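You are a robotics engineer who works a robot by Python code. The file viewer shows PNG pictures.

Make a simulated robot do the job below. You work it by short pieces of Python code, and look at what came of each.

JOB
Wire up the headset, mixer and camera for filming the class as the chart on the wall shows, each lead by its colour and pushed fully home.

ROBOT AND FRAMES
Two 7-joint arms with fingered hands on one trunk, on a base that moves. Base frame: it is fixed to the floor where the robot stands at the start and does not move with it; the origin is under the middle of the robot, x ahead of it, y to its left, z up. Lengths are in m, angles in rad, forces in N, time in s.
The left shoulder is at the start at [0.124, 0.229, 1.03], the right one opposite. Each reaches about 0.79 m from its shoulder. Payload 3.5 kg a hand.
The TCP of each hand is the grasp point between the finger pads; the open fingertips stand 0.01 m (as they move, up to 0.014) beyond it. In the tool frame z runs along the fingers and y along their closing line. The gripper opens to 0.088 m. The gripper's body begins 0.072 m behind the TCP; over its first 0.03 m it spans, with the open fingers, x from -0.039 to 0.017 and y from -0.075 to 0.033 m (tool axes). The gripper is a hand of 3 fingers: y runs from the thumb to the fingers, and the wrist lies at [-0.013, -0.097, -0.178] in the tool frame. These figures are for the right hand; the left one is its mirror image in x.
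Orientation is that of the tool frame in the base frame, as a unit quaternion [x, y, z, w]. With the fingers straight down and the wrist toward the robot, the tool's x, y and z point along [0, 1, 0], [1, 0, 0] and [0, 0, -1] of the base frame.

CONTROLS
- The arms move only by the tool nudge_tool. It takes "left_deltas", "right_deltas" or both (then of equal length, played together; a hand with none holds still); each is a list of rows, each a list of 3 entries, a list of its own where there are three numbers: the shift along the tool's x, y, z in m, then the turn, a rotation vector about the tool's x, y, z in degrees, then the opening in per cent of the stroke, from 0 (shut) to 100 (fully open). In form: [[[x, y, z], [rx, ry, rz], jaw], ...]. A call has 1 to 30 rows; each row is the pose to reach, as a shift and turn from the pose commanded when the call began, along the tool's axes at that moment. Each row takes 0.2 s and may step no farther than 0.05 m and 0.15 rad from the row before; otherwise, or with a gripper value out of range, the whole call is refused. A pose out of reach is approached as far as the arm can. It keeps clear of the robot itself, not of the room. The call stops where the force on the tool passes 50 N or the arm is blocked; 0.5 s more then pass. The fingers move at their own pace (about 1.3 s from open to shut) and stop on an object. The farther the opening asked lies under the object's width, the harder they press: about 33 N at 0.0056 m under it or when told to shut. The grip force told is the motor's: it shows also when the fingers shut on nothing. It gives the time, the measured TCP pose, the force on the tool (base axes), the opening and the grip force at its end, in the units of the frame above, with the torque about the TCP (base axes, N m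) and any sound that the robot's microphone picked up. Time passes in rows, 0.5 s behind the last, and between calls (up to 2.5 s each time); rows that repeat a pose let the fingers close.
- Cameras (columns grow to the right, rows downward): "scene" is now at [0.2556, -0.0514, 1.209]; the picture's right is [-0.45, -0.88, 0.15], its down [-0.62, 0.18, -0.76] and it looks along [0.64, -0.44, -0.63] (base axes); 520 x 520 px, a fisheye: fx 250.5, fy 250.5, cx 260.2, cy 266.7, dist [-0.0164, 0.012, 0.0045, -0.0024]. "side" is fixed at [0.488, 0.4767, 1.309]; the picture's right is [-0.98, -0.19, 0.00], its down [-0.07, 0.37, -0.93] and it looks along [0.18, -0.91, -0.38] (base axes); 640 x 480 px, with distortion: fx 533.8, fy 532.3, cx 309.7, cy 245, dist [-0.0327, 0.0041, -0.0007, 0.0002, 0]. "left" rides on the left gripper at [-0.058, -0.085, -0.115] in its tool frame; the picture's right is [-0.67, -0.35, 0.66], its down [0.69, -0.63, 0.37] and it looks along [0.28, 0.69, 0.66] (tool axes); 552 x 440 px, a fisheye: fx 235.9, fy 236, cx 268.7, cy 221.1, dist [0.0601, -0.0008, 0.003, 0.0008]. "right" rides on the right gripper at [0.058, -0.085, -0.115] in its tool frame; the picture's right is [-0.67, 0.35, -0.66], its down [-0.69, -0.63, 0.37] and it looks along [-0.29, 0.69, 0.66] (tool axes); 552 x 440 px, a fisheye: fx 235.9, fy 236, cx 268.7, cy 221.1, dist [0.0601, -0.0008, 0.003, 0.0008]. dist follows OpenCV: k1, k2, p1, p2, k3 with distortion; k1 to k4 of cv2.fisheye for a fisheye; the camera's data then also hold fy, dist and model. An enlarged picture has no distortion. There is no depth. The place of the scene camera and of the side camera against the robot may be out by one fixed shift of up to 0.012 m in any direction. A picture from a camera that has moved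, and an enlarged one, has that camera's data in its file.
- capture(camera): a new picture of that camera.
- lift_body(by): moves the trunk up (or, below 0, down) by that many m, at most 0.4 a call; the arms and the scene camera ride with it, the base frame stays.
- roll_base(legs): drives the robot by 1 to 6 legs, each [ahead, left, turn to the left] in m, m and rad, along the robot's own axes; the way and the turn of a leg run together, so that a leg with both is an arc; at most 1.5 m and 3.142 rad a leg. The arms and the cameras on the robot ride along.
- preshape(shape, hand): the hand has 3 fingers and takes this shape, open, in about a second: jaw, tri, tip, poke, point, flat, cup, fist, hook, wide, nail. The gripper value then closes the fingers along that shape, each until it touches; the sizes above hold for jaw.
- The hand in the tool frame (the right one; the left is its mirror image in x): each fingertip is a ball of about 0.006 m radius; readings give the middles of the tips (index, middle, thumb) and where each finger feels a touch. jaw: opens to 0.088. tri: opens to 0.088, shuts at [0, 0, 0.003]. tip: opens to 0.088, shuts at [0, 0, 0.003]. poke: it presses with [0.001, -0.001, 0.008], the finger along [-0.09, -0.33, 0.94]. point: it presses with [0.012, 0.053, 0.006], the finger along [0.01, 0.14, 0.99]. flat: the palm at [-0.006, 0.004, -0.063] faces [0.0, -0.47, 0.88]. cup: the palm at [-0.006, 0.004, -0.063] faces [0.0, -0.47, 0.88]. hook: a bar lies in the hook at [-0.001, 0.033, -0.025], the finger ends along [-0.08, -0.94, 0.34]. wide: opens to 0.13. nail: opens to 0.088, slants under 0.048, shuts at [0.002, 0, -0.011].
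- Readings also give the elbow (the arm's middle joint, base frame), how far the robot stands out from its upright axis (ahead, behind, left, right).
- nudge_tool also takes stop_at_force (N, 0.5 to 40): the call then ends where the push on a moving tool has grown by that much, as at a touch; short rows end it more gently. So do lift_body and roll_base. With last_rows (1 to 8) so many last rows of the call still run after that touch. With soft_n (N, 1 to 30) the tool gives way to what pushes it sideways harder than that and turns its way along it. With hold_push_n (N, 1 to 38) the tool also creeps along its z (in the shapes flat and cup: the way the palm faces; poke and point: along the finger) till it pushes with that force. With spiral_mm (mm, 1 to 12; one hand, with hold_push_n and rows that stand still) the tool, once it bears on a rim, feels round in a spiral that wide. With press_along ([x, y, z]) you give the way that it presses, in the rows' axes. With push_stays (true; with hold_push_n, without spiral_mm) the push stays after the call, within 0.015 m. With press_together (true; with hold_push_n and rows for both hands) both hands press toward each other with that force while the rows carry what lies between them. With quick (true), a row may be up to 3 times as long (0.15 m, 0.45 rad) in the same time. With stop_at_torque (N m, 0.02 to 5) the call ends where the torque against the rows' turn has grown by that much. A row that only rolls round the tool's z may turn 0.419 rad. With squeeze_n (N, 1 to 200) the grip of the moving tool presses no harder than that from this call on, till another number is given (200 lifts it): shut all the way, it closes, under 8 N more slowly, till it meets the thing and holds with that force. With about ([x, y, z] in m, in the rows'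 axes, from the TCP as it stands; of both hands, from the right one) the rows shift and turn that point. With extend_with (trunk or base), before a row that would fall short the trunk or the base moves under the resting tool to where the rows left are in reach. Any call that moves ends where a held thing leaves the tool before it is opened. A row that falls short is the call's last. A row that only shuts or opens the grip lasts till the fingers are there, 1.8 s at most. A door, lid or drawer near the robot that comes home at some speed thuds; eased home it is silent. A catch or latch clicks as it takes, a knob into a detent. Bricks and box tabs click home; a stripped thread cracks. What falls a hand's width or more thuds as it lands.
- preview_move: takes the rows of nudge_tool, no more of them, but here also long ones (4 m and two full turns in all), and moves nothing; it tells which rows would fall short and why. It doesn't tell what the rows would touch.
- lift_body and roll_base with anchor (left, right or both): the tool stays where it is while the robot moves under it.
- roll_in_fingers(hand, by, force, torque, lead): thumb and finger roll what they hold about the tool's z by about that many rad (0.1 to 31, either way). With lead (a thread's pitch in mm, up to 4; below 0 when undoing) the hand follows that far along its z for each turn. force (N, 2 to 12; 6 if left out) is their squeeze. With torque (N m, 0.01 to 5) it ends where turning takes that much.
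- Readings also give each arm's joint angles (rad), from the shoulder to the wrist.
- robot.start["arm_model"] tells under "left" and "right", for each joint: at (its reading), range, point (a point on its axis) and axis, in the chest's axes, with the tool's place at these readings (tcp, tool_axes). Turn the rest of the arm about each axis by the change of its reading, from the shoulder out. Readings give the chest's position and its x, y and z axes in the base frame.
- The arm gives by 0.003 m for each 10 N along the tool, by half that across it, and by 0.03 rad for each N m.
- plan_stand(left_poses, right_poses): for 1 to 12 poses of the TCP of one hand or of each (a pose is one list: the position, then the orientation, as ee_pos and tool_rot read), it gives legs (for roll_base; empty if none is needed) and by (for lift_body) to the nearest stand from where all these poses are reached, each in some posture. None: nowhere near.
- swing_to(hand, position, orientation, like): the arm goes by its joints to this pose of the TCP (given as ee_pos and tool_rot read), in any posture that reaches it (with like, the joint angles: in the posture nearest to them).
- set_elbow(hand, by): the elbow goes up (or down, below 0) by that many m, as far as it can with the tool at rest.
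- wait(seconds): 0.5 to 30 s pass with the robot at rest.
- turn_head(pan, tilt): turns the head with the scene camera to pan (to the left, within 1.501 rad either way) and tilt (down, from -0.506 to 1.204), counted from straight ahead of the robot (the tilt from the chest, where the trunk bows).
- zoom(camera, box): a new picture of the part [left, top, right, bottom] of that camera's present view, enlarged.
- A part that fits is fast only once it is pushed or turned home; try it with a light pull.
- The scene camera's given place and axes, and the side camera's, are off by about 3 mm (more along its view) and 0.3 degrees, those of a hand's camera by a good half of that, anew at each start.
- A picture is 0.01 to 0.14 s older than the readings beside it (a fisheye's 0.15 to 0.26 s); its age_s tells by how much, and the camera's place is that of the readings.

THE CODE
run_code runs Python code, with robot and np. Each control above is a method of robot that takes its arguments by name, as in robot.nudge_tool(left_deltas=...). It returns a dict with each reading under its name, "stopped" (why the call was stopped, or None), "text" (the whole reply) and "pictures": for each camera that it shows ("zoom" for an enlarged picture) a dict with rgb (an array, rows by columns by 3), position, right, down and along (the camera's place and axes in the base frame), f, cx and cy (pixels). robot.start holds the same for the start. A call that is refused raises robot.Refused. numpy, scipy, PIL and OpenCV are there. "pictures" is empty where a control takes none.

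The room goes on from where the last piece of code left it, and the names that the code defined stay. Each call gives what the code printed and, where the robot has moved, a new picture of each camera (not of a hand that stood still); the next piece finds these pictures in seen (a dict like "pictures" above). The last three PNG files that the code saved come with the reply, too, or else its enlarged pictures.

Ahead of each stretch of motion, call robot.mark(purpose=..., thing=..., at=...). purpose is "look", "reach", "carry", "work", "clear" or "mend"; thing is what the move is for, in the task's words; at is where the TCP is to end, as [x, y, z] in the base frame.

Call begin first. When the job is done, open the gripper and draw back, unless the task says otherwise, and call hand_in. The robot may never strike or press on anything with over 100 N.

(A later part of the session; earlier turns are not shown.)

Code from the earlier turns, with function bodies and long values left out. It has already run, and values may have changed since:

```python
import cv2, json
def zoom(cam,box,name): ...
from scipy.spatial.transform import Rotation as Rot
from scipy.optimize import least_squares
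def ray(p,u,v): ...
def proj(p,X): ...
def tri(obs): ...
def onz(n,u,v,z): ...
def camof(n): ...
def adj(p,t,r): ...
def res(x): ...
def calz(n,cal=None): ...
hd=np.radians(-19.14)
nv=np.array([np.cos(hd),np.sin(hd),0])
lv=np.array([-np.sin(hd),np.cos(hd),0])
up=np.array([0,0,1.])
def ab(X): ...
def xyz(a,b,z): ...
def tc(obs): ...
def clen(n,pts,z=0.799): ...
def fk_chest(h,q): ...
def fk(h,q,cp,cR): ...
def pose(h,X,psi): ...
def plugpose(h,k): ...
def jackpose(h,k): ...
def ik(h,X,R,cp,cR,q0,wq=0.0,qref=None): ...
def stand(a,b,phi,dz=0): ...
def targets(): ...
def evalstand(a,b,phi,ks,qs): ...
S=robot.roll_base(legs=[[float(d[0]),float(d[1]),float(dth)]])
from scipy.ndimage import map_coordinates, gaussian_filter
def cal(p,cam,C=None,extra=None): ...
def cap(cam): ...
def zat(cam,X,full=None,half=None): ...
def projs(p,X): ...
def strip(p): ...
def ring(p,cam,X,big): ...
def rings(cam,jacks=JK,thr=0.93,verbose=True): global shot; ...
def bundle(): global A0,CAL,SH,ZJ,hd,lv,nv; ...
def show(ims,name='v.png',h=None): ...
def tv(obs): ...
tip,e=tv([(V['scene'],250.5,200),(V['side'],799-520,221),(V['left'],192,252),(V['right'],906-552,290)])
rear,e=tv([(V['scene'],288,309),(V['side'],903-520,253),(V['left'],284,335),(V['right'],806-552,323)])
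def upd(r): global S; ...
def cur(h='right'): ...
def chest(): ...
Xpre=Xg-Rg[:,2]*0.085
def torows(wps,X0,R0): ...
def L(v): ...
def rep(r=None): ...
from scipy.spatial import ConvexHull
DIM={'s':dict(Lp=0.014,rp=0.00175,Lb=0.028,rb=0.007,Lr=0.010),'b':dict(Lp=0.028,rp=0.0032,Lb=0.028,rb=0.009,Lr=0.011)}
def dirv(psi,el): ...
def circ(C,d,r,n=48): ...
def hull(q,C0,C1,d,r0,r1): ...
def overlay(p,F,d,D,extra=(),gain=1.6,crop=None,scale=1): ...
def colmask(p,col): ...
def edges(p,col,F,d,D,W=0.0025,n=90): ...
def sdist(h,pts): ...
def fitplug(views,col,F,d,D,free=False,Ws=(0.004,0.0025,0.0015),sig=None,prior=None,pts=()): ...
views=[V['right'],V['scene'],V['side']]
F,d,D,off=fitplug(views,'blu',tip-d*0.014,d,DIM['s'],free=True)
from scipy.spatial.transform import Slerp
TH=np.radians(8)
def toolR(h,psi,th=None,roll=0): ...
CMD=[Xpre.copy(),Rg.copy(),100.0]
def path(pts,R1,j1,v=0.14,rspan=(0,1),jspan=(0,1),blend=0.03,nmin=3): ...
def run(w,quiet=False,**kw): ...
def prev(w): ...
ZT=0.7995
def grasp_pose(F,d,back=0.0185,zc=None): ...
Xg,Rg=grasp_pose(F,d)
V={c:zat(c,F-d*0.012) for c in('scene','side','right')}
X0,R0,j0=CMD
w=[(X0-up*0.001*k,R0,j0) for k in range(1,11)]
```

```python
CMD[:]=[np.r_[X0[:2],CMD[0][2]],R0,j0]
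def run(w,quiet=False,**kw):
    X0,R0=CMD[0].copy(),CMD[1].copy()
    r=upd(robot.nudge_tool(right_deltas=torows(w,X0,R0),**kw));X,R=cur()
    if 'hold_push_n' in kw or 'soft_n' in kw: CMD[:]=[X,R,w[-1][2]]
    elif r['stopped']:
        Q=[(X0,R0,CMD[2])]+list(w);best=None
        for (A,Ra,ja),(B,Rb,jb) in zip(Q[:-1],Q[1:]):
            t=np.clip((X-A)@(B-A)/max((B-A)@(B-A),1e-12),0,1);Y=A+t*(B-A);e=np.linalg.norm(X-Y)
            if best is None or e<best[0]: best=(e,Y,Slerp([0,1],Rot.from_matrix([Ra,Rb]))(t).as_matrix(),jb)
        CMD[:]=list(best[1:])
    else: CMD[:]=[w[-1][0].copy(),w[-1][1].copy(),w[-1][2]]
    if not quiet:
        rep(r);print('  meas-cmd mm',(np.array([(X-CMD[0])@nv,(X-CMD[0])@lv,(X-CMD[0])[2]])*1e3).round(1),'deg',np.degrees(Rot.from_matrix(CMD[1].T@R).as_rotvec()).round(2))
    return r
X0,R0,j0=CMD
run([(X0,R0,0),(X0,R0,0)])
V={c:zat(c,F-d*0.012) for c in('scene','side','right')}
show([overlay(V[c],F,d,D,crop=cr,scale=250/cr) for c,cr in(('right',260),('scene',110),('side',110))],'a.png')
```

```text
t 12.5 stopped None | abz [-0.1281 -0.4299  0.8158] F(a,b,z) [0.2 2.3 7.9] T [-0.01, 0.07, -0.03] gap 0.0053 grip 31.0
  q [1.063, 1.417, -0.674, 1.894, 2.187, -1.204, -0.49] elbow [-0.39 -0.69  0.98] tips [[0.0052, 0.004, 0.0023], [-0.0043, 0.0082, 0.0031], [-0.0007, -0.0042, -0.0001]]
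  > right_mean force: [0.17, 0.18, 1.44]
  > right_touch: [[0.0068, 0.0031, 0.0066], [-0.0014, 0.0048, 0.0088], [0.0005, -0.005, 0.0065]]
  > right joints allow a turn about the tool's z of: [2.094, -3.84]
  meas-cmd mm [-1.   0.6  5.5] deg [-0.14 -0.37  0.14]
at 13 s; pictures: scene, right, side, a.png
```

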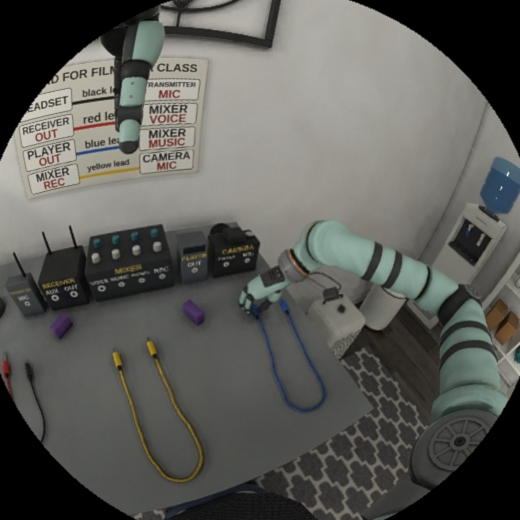

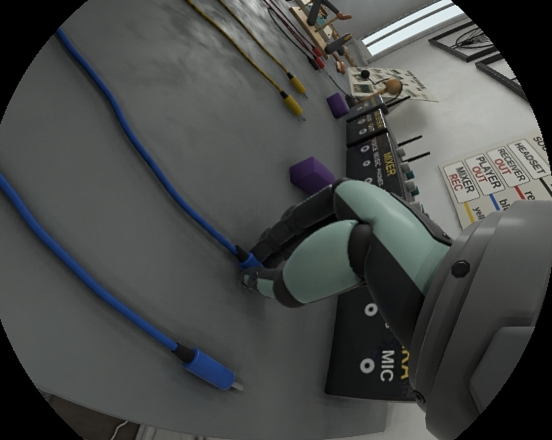

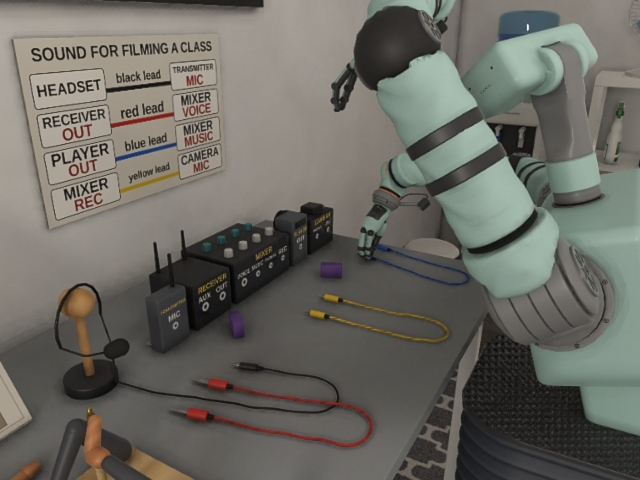

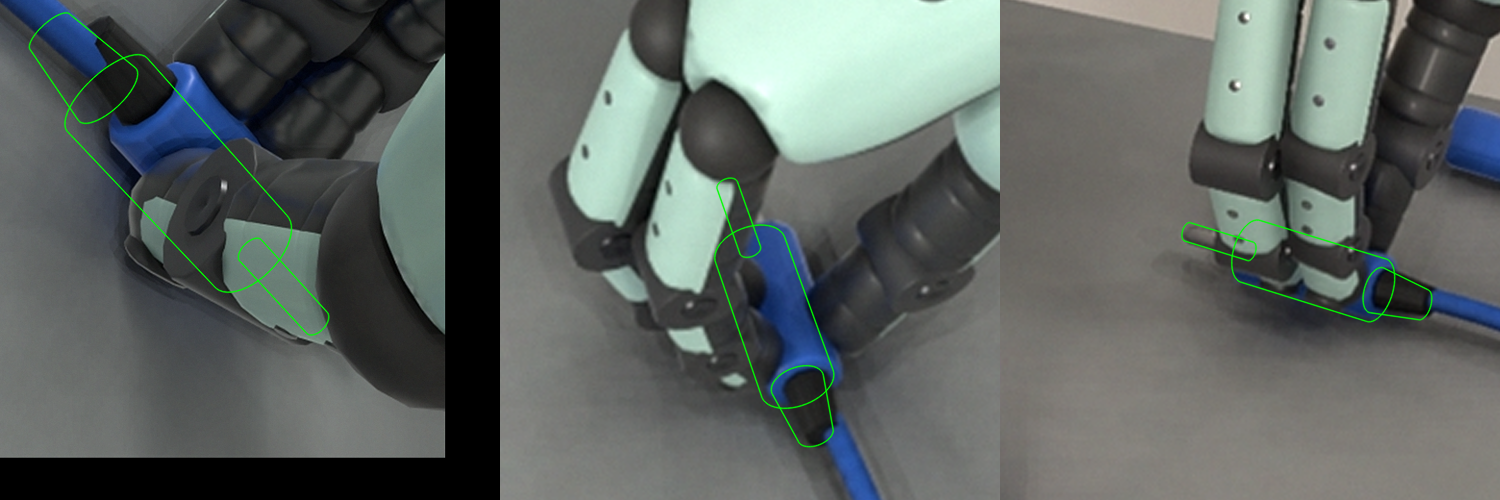

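```python
V={c:zat(c,F-d*0.012,half=h) for c,h in(('scene',42),('side',40),('right',42),('left',42))}
views=[V['right'],V['scene'],V['side'],V['left']]
X,R=cur()
rear,e=tv([(V['right'],*( (np.array([117,38])/ (250/260)+np.round(projs(cal(V['right'],'right'),F)-260)) )),(V['scene'],*((np.array([818-500,424])/(250/110)+np.round(projs(cal(V['scene'],'scene'),F)-110)))),(V['side'],*((np.array([1432-1000,301])/(250/110)+np.round(projs(cal(V['side'],'side'),F)-110))))])
print('relief end',ab(rear),e,'before',ab(F-d*0.0374),'in tool',R.T@(rear-X))
def br(p,g=1.8): return (p['rgb'].astype(float)*g).clip(0,255).astype(np.uint8)
show([br(V['right']),br(V['scene']),br(V['side'])],'a.png')
show([br(V['left'])],'b.png')
```

```text
relief end [-0.1445 -0.4269  0.8087] [4.1, 1.7, 2.6] before [-0.1458 -0.4274  0.8055] in tool [0.0175 0.0002 0.0046]
at 13 s; pictures: a.png, b.png
```

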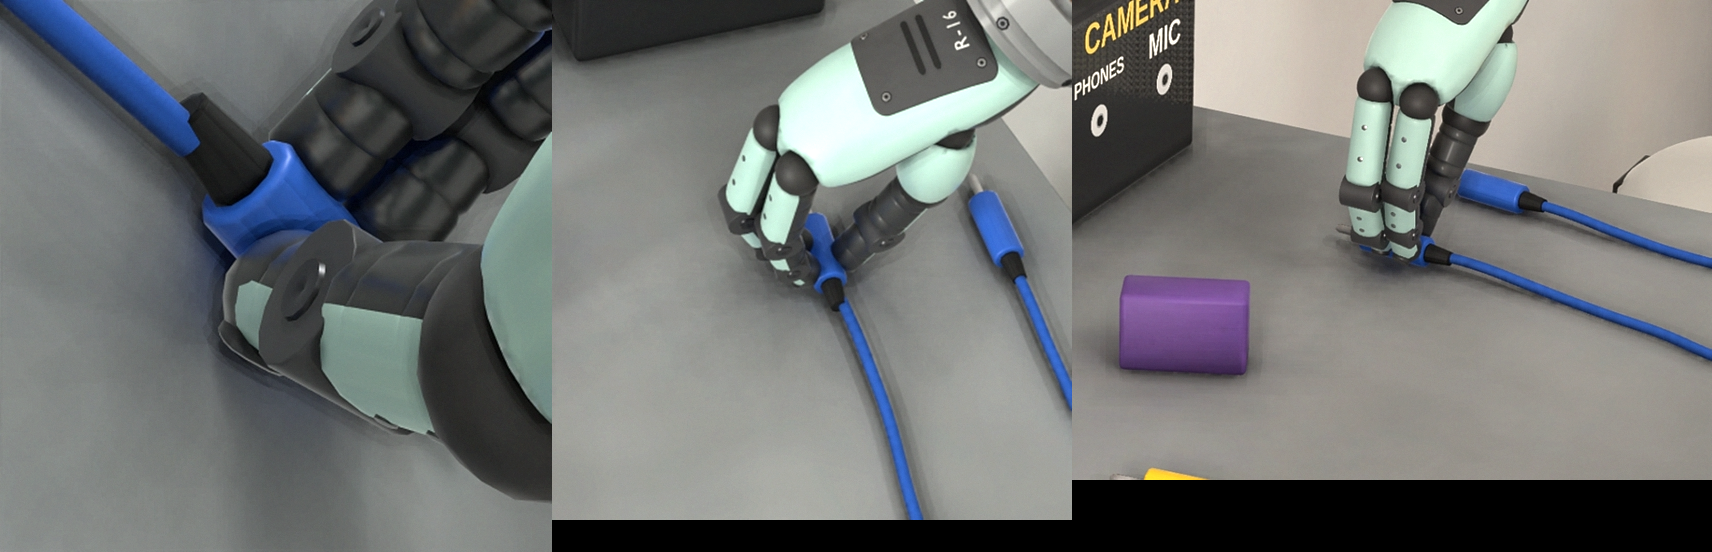

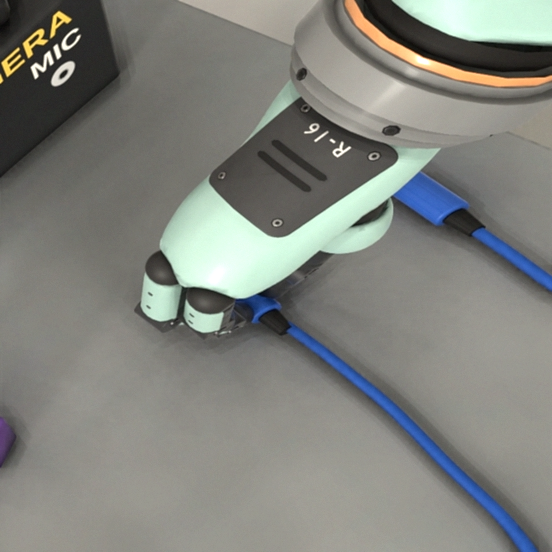

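```python
r=robot.capture(camera='right');print(r['text']);print(r.keys())
print(ab(r['pictures']['right']['position']),ab(X+R@[0.058,-0.085,-0.115]))
upd(robot.wait(seconds=0.5));rep()
```

```text
taken
dict_keys(['stopped', 'text', 'taken', 'pictures'])
[-0.213  -0.5026  0.9216] [-0.2156 -0.5015  0.9209]
t 13.0 stopped None | abz [-0.1257 -0.4316  0.8102] F(a,b,z) [-1.3  0.1 -1.5] T [-0.04, -0.02, -0.01] gap 0.0024 grip 0.0
  q [1.058, 1.414, -0.677, 1.89, 2.183, -1.204, -0.494] elbow [-0.39 -0.69  0.98] tips [[0.0047, 0.0001, 0.0008], [-0.0083, 0.0054, 0.0022], [-0.0017, 0.0007, -0.0013]]
  > right_mean force: [-0.15, 1.28, 7.04]
at 13 s; pictures: scene, right, side
```

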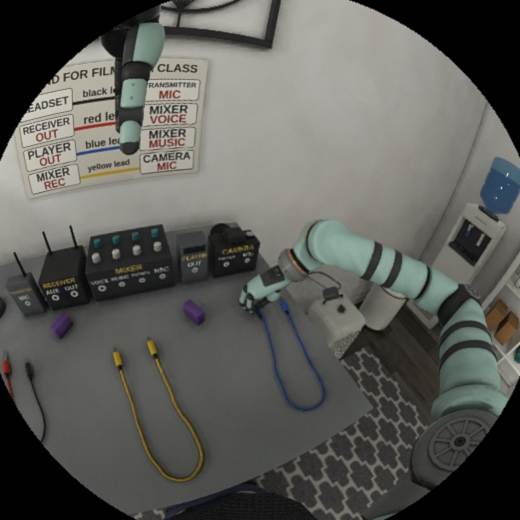

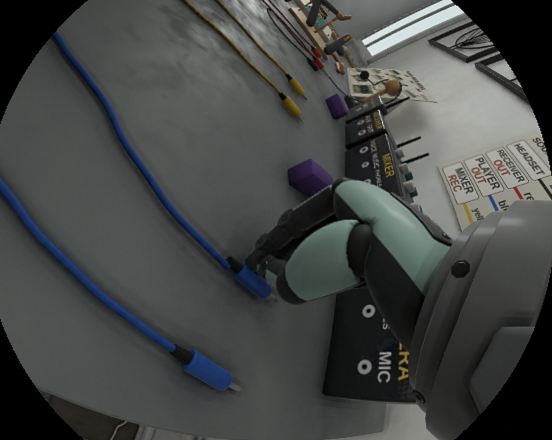

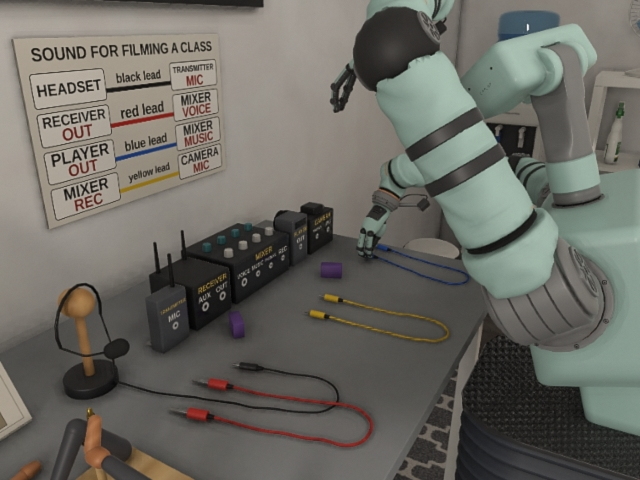

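```python
V={c:zat(c,F-d*0.012-lv*0.012,half=h) for c,h in(('scene',42),('side',40),('right',55),('left',42))}
show([br(V['right']),br(V['scene']),br(V['side'])],'a.png')
print(V['right']['age_s'],ab(V['right']['position']))
```

```text
0.244 [-0.2129 -0.5027  0.9165]
at 14 s; pictures: a.png
```

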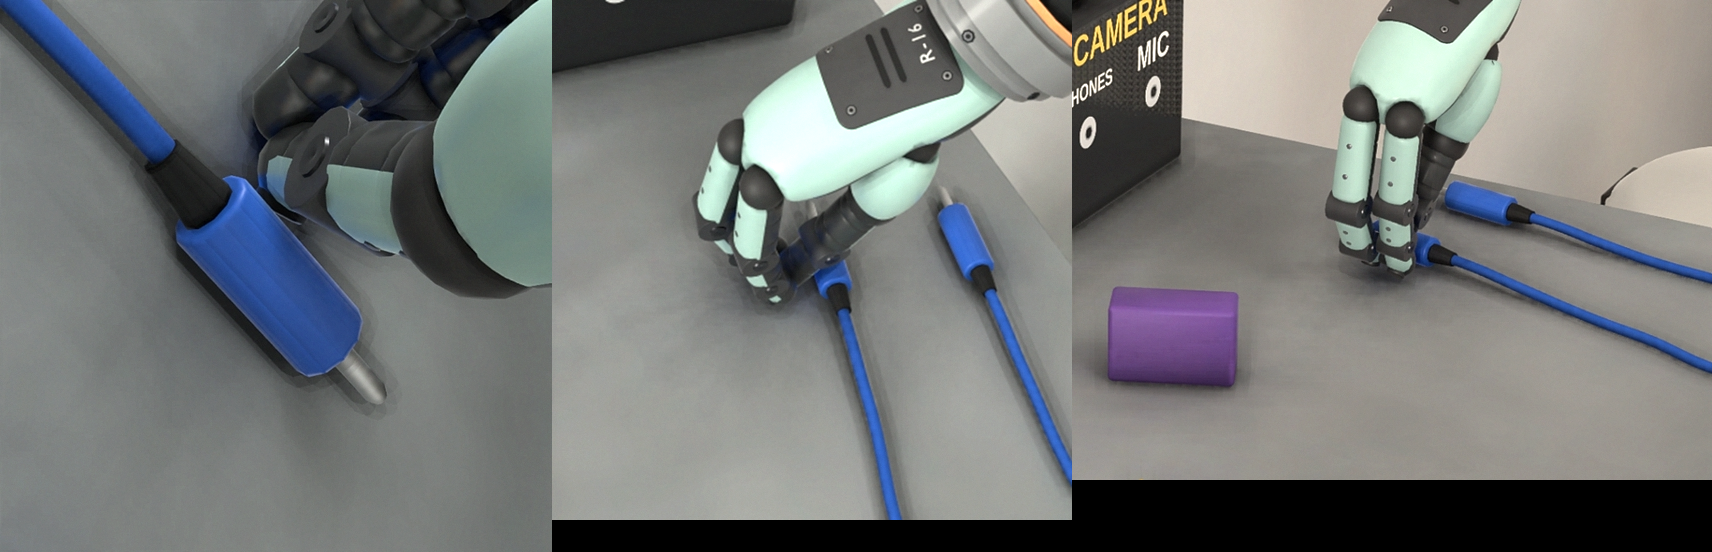

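```python
D=DIM['s']
F,d,_,off=fitplug([V['right']],'blu',F-lv*0.016+nv*0.0,d,D,Ws=(0.006,0.004,0.0025,0.0015),prior=lambda F,d:[(F[2]-0.8055)/0.0002,d[2]/0.005])
Xg,Rg=grasp_pose(F,d)
robot.mark(purpose='mend',thing='blue lead',at=L(Xg+up*0.03))
run(path([CMD[0]+up*0.02,Xg+up*0.03],Rg,0,v=0.06,rspan=(0.4,1)))
upd(robot.preshape(shape='nail',hand='right'));CMD[2]=100;rep()
V={c:zat(c,F-d*0.012+up*0.015,half=h) for c,h in(('scene',50),('side',45),('right',80))}
show([overlay(V[c],F,d,D) for c in('right','scene','side')],'a.png')
```

```text
F abz [-0.1088 -0.4504  0.8055] yaw -12.3 el 0.0 Lb,rb [0.0274 0.0059] n [73] off [[-0.0, 0.0, 0.0]]
t 14.3 stopped stopped in row 1 (right hand): the held thing left the tool; the commanded pose is now the measured one | abz [-0.1278 -0.4293  0.8114] F(a,b,z) [ 0.2  0.5 -0.3] T [0.0, 0.03, -0.01] gap 0.0002 grip 33.1
  q [1.058, 1.414, -0.677, 1.894, 2.183, -1.204, -0.49] elbow [-0.39 -0.69  0.98] tips [[0.0058, -0.0033, -0.0005], [-0.01, -0.0018, 0.0007], [-0.001, 0.0092, -0.0025]]
  > right joints allow a turn about the tool's z of: [2.094, -3.84]
  > stopped in row 1 (right hand): the held thing left the tool; the commanded pose is now the measured one
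  meas-cmd mm [-0.6  1.2  0. ] deg [-0.04  0.07 -0.01]
t 15.2 stopped None | abz [-0.1273 -0.4304  0.8115] F(a,b,z) [ 0.1 -0.1 -0.1] T [0.0, 0.01, -0.04] gap 0.0783 grip 0.0
  q [1.061, 1.408, -0.679, 1.89, 2.182, -1.206, -0.489] elbow [-0.39 -0.69  0.98] tips [[0.0013, 0.0471, 0.0021], [-0.0062, -0.0038, -0.0388], [-0.0021, -0.0415, 0.0028]]
at 15 s; pictures: scene, right, side, a.png
```

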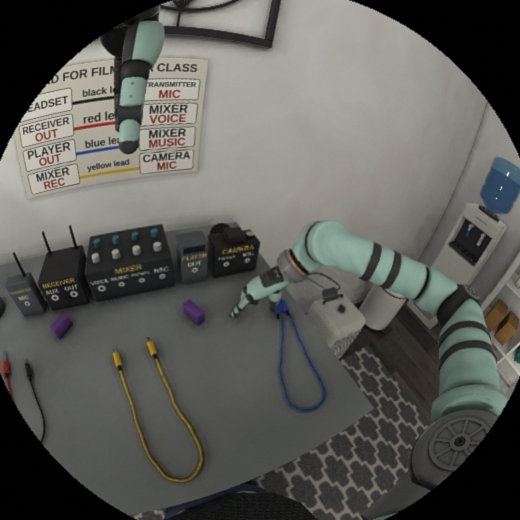

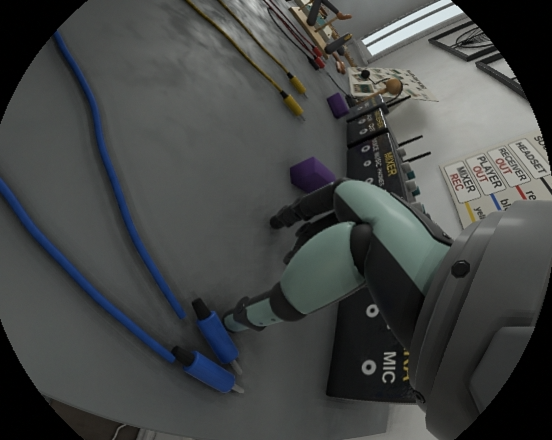

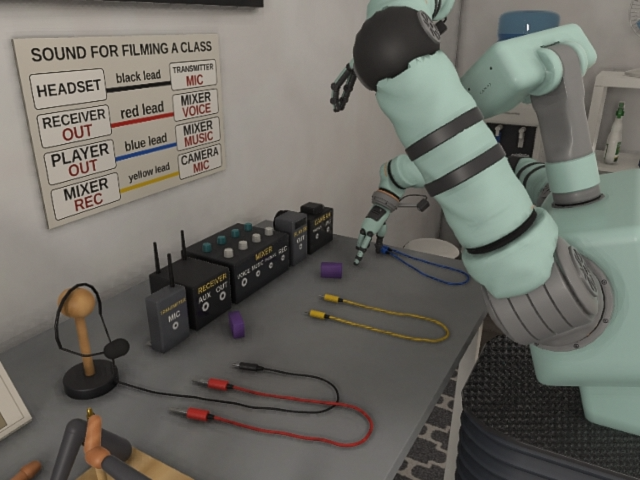

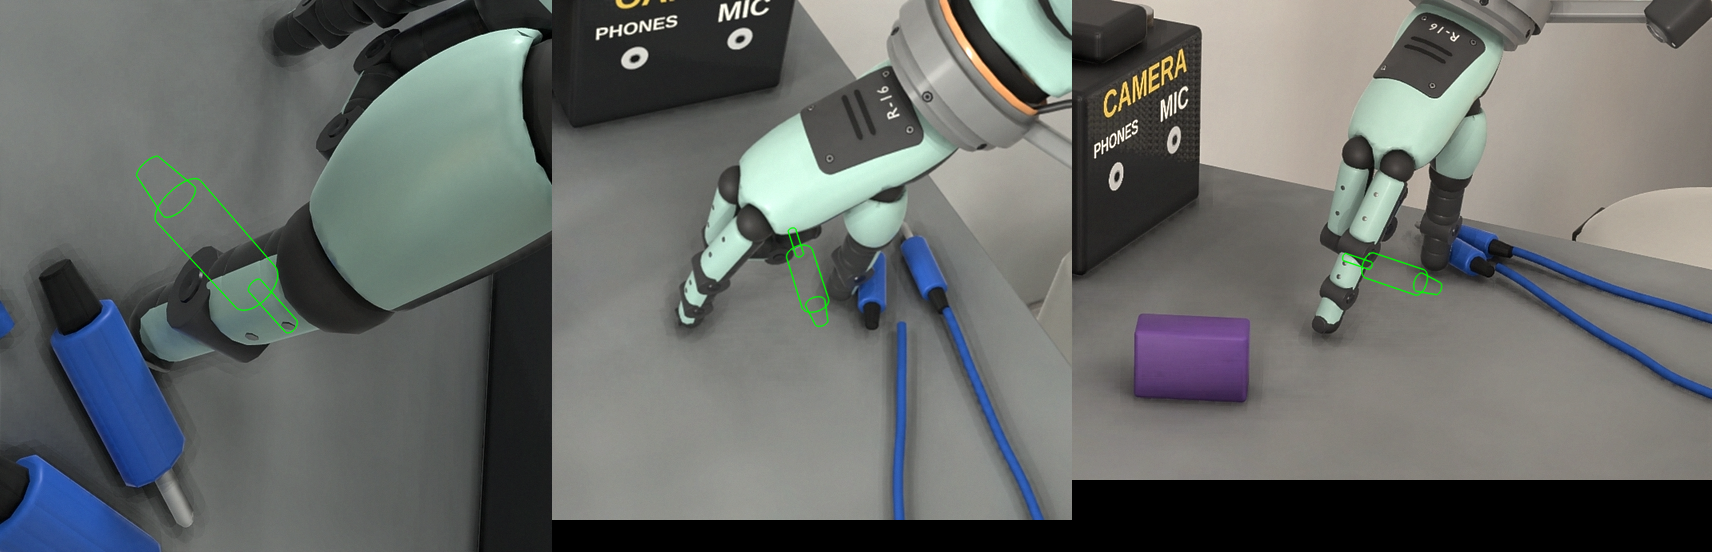

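```python
V={c:zat(c,F-d*0.012-lv*0.04,half=h) for c,h in(('scene',50),('side',45),('right',80),('left',60))}
show([br(V['right']),br(V['scene'])],'a.png');show([br(V['side']),br(V['left'])],'b.png')
```

```text
at 16 s; pictures: a.png, b.png
```

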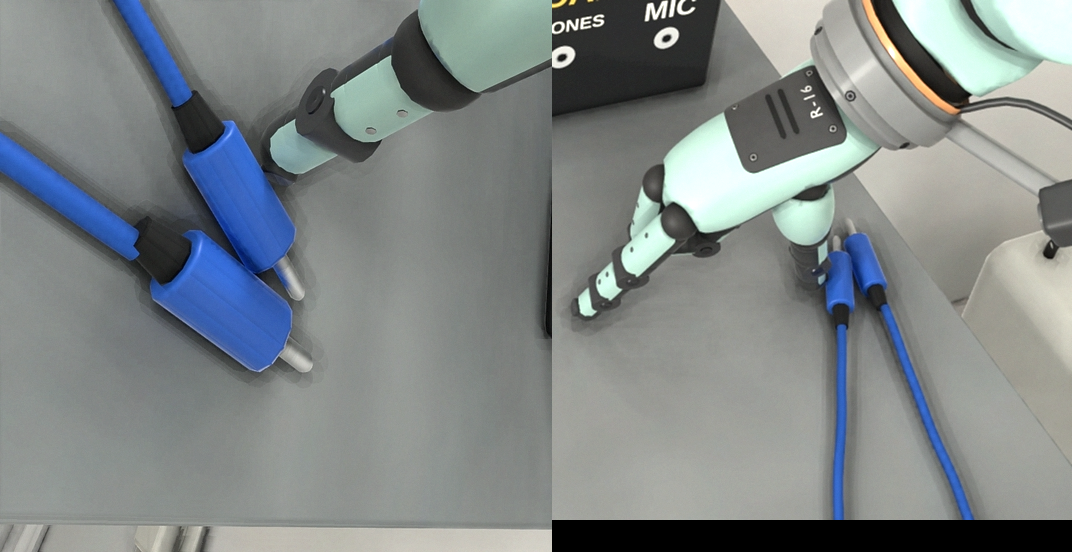

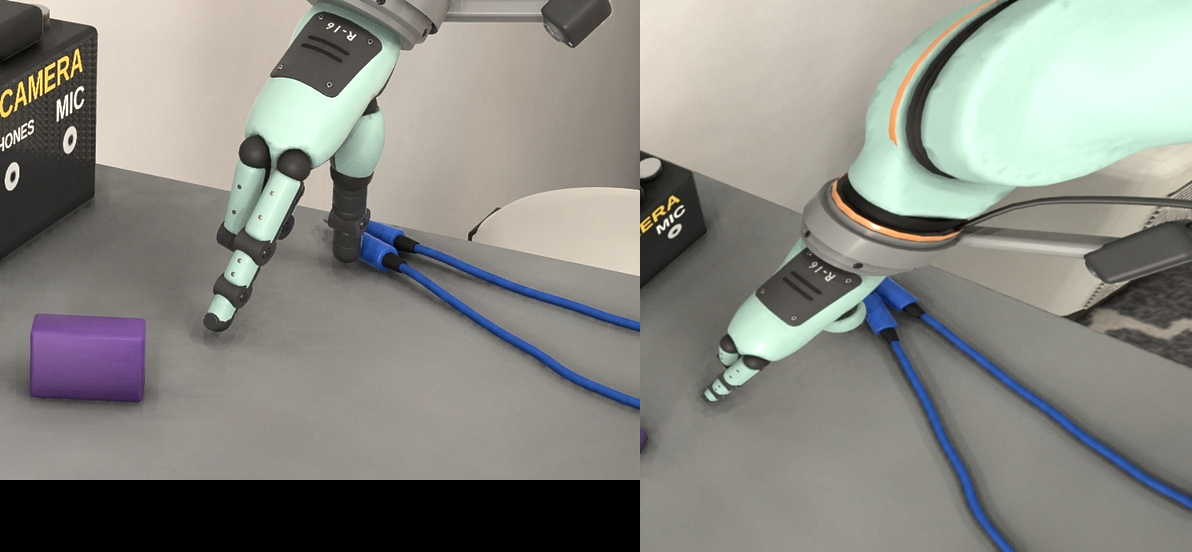

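```python
def fromtwo(p,tip,rear,z,D):
    q=cal(p,p['cam']);a=onz(q,*tip,z);b=onz(q,*rear,z);d=(a-b)/np.linalg.norm(a-b)
    print('len',np.linalg.norm(a-b));return (a+b)/2+d*((D['Lp']+D['Lb']+D['Lr'])/2-D['Lp']),d
flat=lambda z:(lambda F,d:[(F[2]-z)/0.0003,d[2]/0.005])
FL,dL=fromtwo(V['right'],(300,297),(182,100),0.8055,D)
FR,dR=fromtwo(V['right'],(312,368),(137,240),0.8055,D)
FL,dL,_,oL=fitplug([V['right'],V['scene']],'blu',FL,dL,D,Ws=(0.002,0.0015),prior=flat(0.8055))
FR,dR,_,oR=fitplug([V['right'],V['scene']],'blu',FR,dR,D,Ws=(0.002,0.0015),prior=flat(0.8055))
for s in(0,0.014,0.02,0.028,0.038): print(s,ab(FL-dL*s),ab(FR-dR*s),np.linalg.norm(np.cross((FL-dL*s)-FR,dR)))
show([overlay(V['right'],FL+oL[0],dL,D),overlay(V['right'],FR+oR[0],dR,D),overlay(V['scene'],FL+oL[1],dL,D)],'a.png')
```

```text
len 0.05244948847611436
len 0.052415242350294676
F abz [-0.1283 -0.4977  0.8059] yaw -28.5 el -0.0 Lb,rb [0.0274 0.0059] n [69, 44] off [[0.2, -0.1, 0.7], [-1.1, 0.4, -0.3]]
F abz [-0.1212 -0.5111  0.8057] yaw -13.6 el -0.1 Lb,rb [0.0274 0.0059] n [67, 57] off [[0.2, 0.0, 0.4], [-1.0, -0.1, -0.7]]
0 [-0.1283 -0.4977  0.8059] [-0.1212 -0.5111  0.8057] 0.011356357356326063
0.014 [-0.1406 -0.491   0.8059] [-0.1348 -0.5078  0.8057] 0.014944460027128119
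0.02 [-0.1459 -0.4881  0.8059] [-0.1406 -0.5064  0.8057] 0.016482329825989253
0.028 [-0.1529 -0.4843  0.8059] [-0.1484 -0.5045  0.8057] 0.018532886665730934
0.038 [-0.1617 -0.4795  0.8059] [-0.1581 -0.5021  0.8057] 0.021096155322517397
at 16 s; pictures: a.png
```

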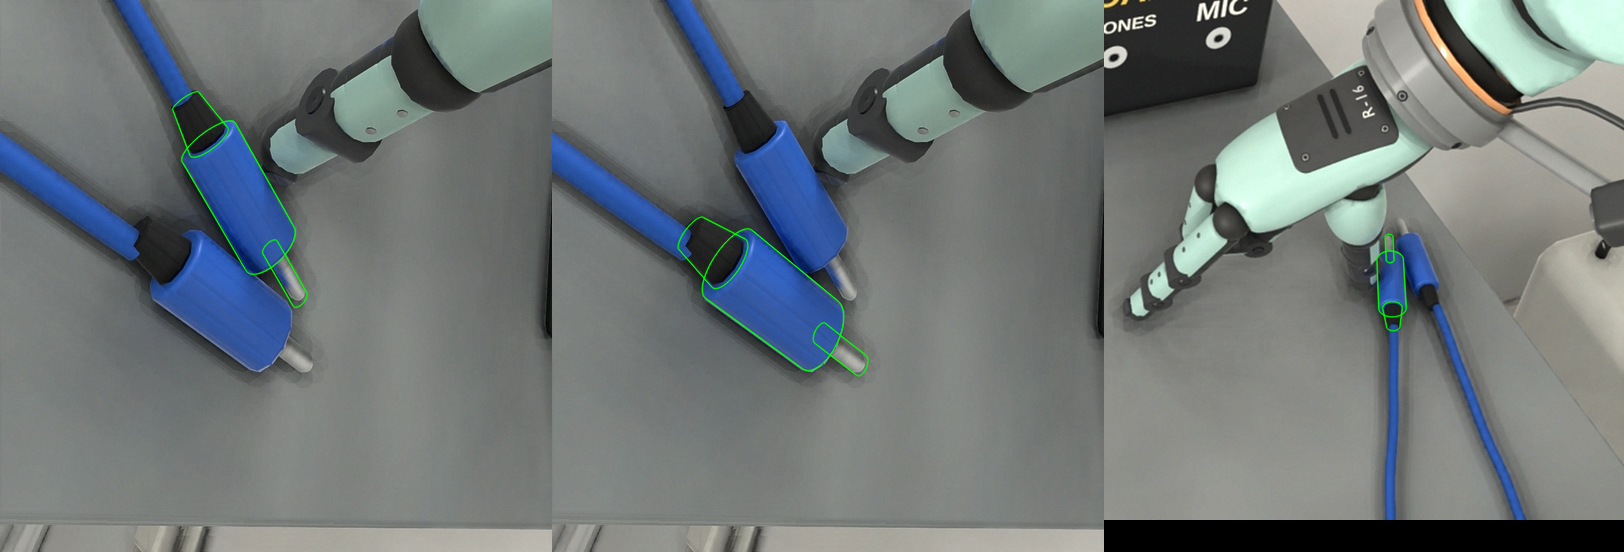

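```python
CMD[0]=cur()[0]
thumb=np.array([0.0,-0.050,0.0015])
Rs=CMD[1].copy()
Wp=xyz(-0.1635,-0.4905,ZT+0.007)
Xs=Wp-Rs@thumb
print(ab(Xs),ab(CMD[0]))
robot.mark(purpose='mend',thing='blue lead',at=L(Xs))
run(path([CMD[0]+up*0.02+lv*0.002,Xs+up*0.022,Xs+up*0.013],Rs,100,v=0.06,blend=0.01))
X,R=cur();tips=[X+R@np.array(t) for t in S['right_fingertips']];print([ab(t) for t in tips])
V={c:zat(c,Wp,half=h) for c,h in(('scene',42),('side',40),('right',60))}
show([overlay(V[c],FL,dL,D,extra=[tips[2],Wp,np.r_[tips[2][:2],Wp[2]]]) for c in('right','scene','side')],'a.png')
```

```text
[-0.1553 -0.4412  0.808 ] [-0.1273 -0.4304  0.8115]
t 17.0 stopped None | abz [-0.1552 -0.4396  0.8195] F(a,b,z) [-0.4 -0.  -0.1] T [-0.05, 0.0, 0.03] gap 0.0819 grip 0.1
  q [0.979, 1.522, -0.625, 1.993, 2.225, -1.15, -0.513] elbow [-0.42 -0.7   1.  ] tips [[0.0009, 0.0498, 0.0025], [-0.0066, -0.0035, -0.0392], [-0.0001, -0.0499, 0.0016]]
  > right joints allow a turn about the tool's z of: [2.094, -4.014]
  meas-cmd mm [ 0.2  1.6 -1.5] deg [-0.15  0.1  -0.  ]
[array([-0.1474, -0.3904,  0.817 ]), array([-0.1546, -0.4433,  0.8592]), array([-0.1632, -0.4888,  0.8178])]
at 17 s; pictures: scene, right, side, a.png
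```

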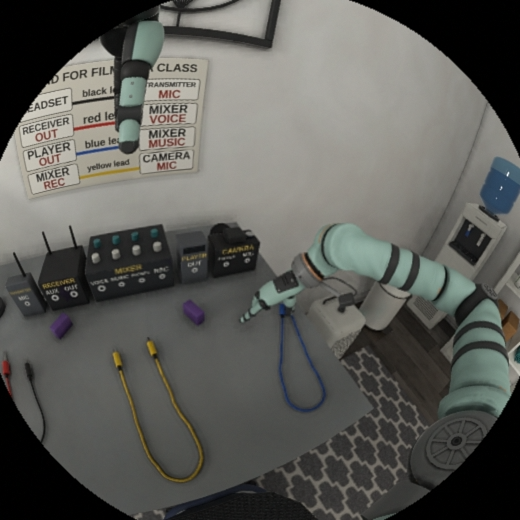

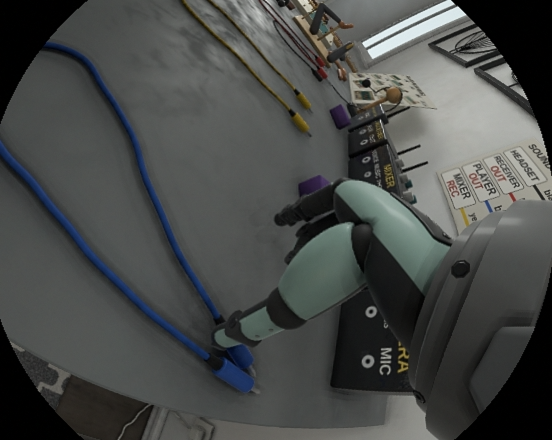

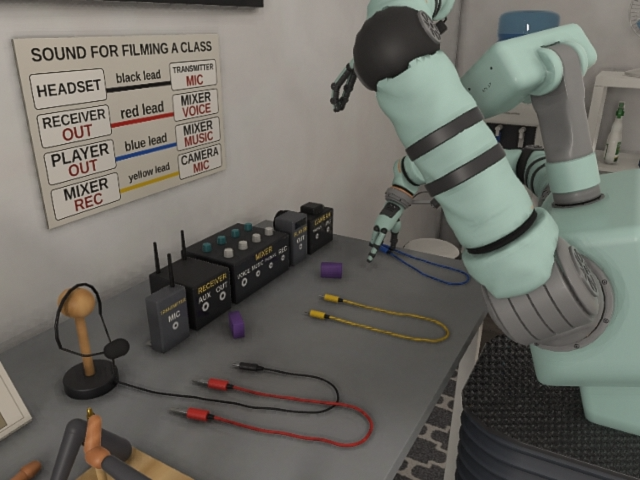

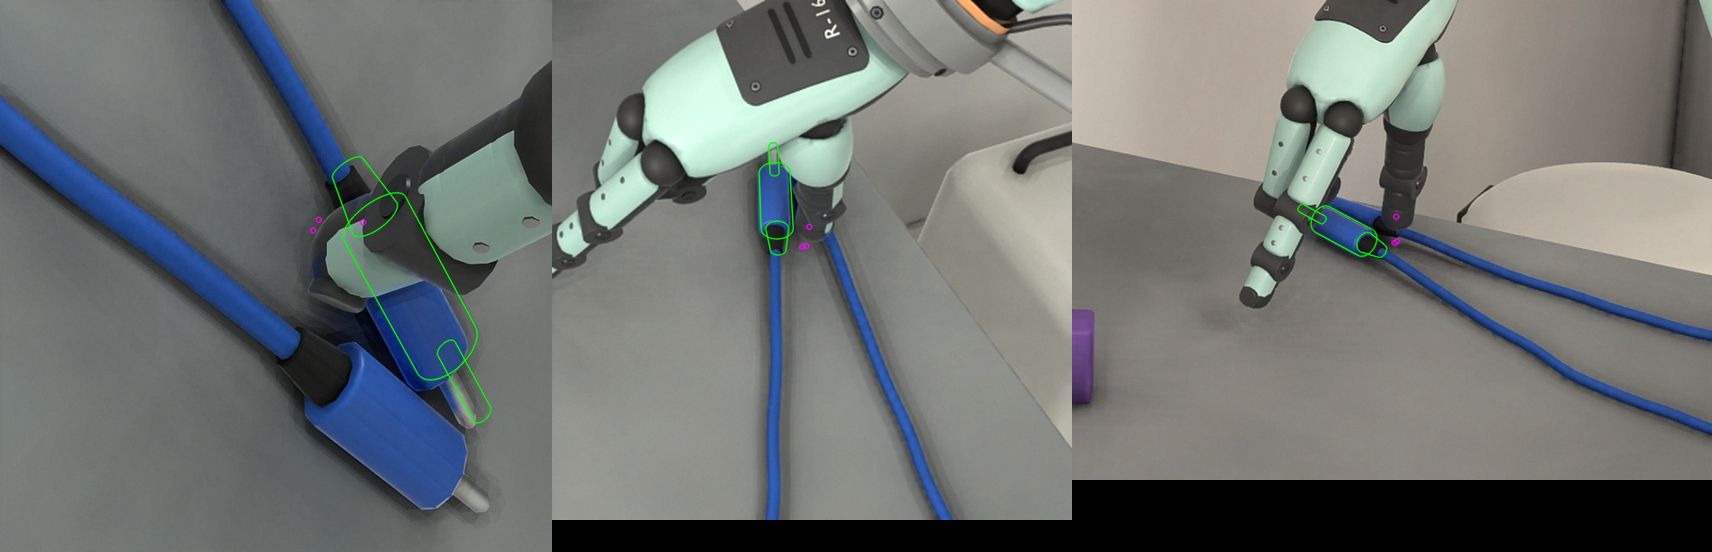

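```python
f_=-Rs[:,0].copy();f_[2]=0;f_/=np.linalg.norm(f_)
Rs2=Rot.from_rotvec(f_*np.radians(2.5)).as_matrix()@Rs
print('index above thumb',(Rs2@(np.array([0.0009,0.0498,0.0025])-thumb))[2])
def th(a,b,z=0.0073): return xyz(a,b,ZT+z)-Rs2@thumb
r=run(path([th(-0.1635,-0.4905)],Rs2,100,v=0.015),stop_at_force=3)
if not r['stopped']:
    r=run(path([th(-0.1635,-0.478),th(-0.149,-0.474),th(-0.146,-0.452)],Rs2,100,v=0.025,blend=0.005),stop_at_force=5)
V={c:zat(c,xyz(-0.14,-0.46,0.805),half=h) for c,h in(('scene',42),('side',40),('right',80))}
show([br(V[c]) for c in('right','scene','side')],'a.png')
```

```text
index above thumb 0.0032387527309893963
t 18.2 stopped None | abz [-0.1551 -0.4404  0.8091] F(a,b,z) [ 0.1  0.7 -0.2] T [0.03, 0.01, 0.01] gap 0.0819 grip 0.1
  q [0.923, 1.515, -0.606, 1.983, 2.238, -1.098, -0.581] elbow [-0.42 -0.71  0.99] tips [[0.0009, 0.0498, 0.0025], [-0.0066, -0.0035, -0.0392], [-0.0001, -0.0499, 0.0016]]
  > right joints allow a turn about the tool's z of: [2.094, -4.014]
  meas-cmd mm [ 0.3  0.9 -1.4] deg [-0.12  0.15  0.08]
t 20.8 stopped None | abz [-0.1389 -0.4035  0.8095] F(a,b,z) [ 0.7 -0.2  0.3] T [-0.02, -0.01, 0.0] gap 0.0819 grip 0.1
  q [1.049, 1.389, -0.677, 1.96, 2.124, -1.141, -0.431] elbow [-0.39 -0.69  0.97] tips [[0.0009, 0.0498, 0.0025], [-0.0066, -0.0035, -0.0392], [-0.0001, -0.0499, 0.0016]]
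  > right joints allow a turn about the tool's z of: [2.094, -4.014]
  meas-cmd mm [-1.1 -0.7 -1. ] deg [0.02 0.23 0.07]
at 21 s; pictures: scene, right, side, a.png
```

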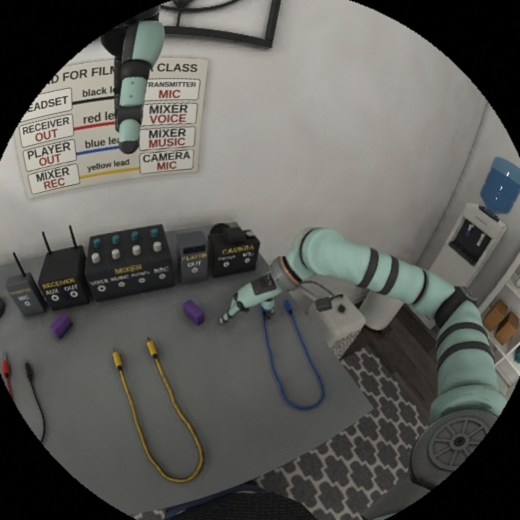

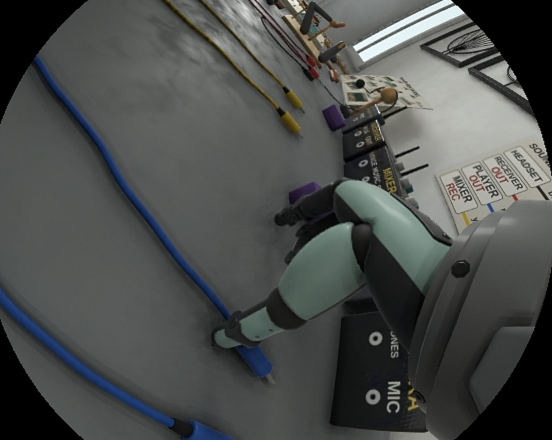

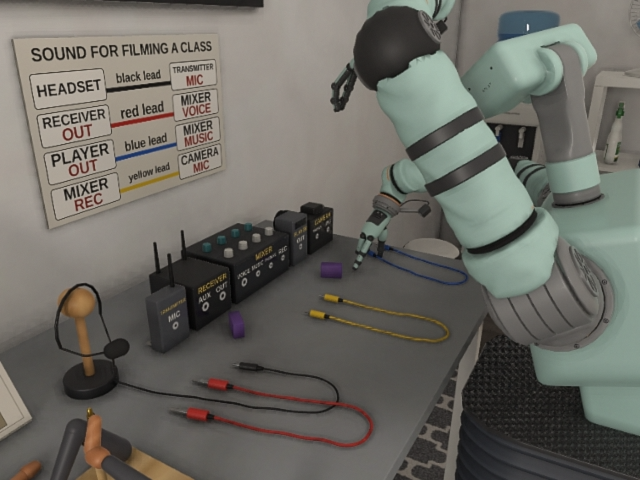

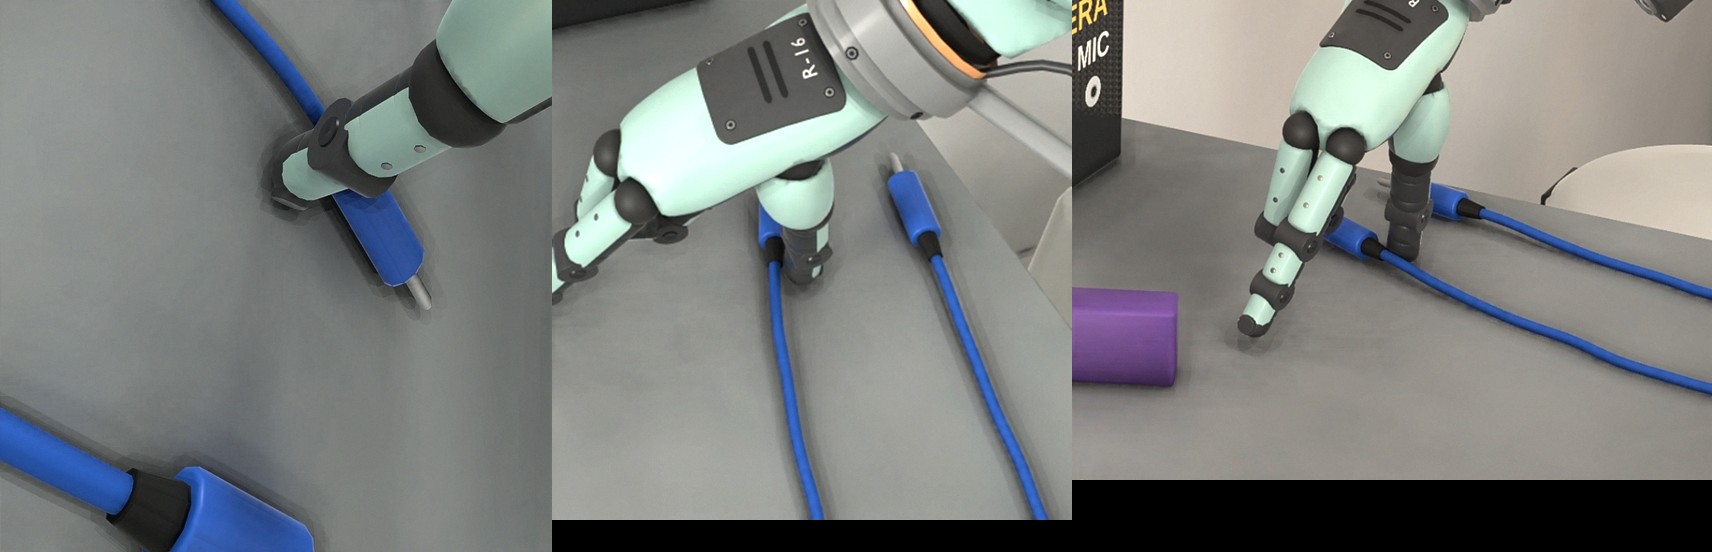

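```python
F,d=fromtwo(V['right'],(428,307),(322,122),0.8055,D)
F,d,_,off=fitplug([V['right'],V['scene'],V['side']],'blu',F,d,D,Ws=(0.004,0.002,0.0015),prior=flat(0.8055))
show([overlay(V[c],F+o,d,D) for c,o in zip(('right','scene','side'),off)],'b.png')
psi=np.arctan2(d[1],d[0]);Rg=toolR('right',psi)
G=F-d*0.019;G[2]=ZT+0.004
Xg=G-Rg@np.array([0.002,0,-0.006])
print(ab(Xg))
robot.mark(purpose='mend',thing='blue lead',at=L(Xg))
r=run(path([CMD[0]+up*0.025-lv*0.003,Xg+up*0.035,Xg+up*0.022],Rg,26,v=0.05,blend=0.012,rspan=(0.25,0.9),jspan=(0.25,0.8)))
X,R=cur();tips=[X+R@np.array(t) for t in S['right_fingertips']];print([ab(t) for t in tips])
V={c:zat(c,G+up*0.012,half=h) for c,h in(('scene',42),('side',40),('right',60))}
show([overlay(V[c],F,d,D,extra=[tips[2],tips[0]]) for c in('right','scene','side')],'a.png')
```

```text
len 0.056098904981090984
F abz [-0.1077 -0.4627  0.8054] yaw -27.1 el 0.2 Lb,rb [0.0274 0.0059] n [62, 20, 45] off [[0.0, -0.0, -0.0], [-0.3, 0.1, -0.3], [0.2, -0.1, -0.2]]
[-0.1221 -0.4554  0.7978]
t 23.0 stopped None | abz [-0.1218 -0.456   0.8203] F(a,b,z) [-0.1 -0.4  0.7] T [-0.02, 0.01, -0.01] gap 0.0243 grip 5.6
  q [1.025, 1.524, -0.675, 1.969, 2.002, -1.045, -0.202] elbow [-0.42 -0.7   1.  ] tips [[0.0019, 0.0156, -0.0113], [-0.0066, -0.0035, -0.0392], [0.0012, -0.0193, -0.0117]]
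  > right joints allow a turn about the tool's z of: [1.92, -1.745]
  meas-cmd mm [ 0.3 -0.7  0.5] deg [-0.2  -0.03 -0.04]
[array([-0.1178, -0.4406,  0.8313]), array([-0.1225, -0.4597,  0.86  ]), array([-0.1331, -0.472 ,  0.8317])]
at 23 s; pictures: scene, right, side, b.png, a.png
```

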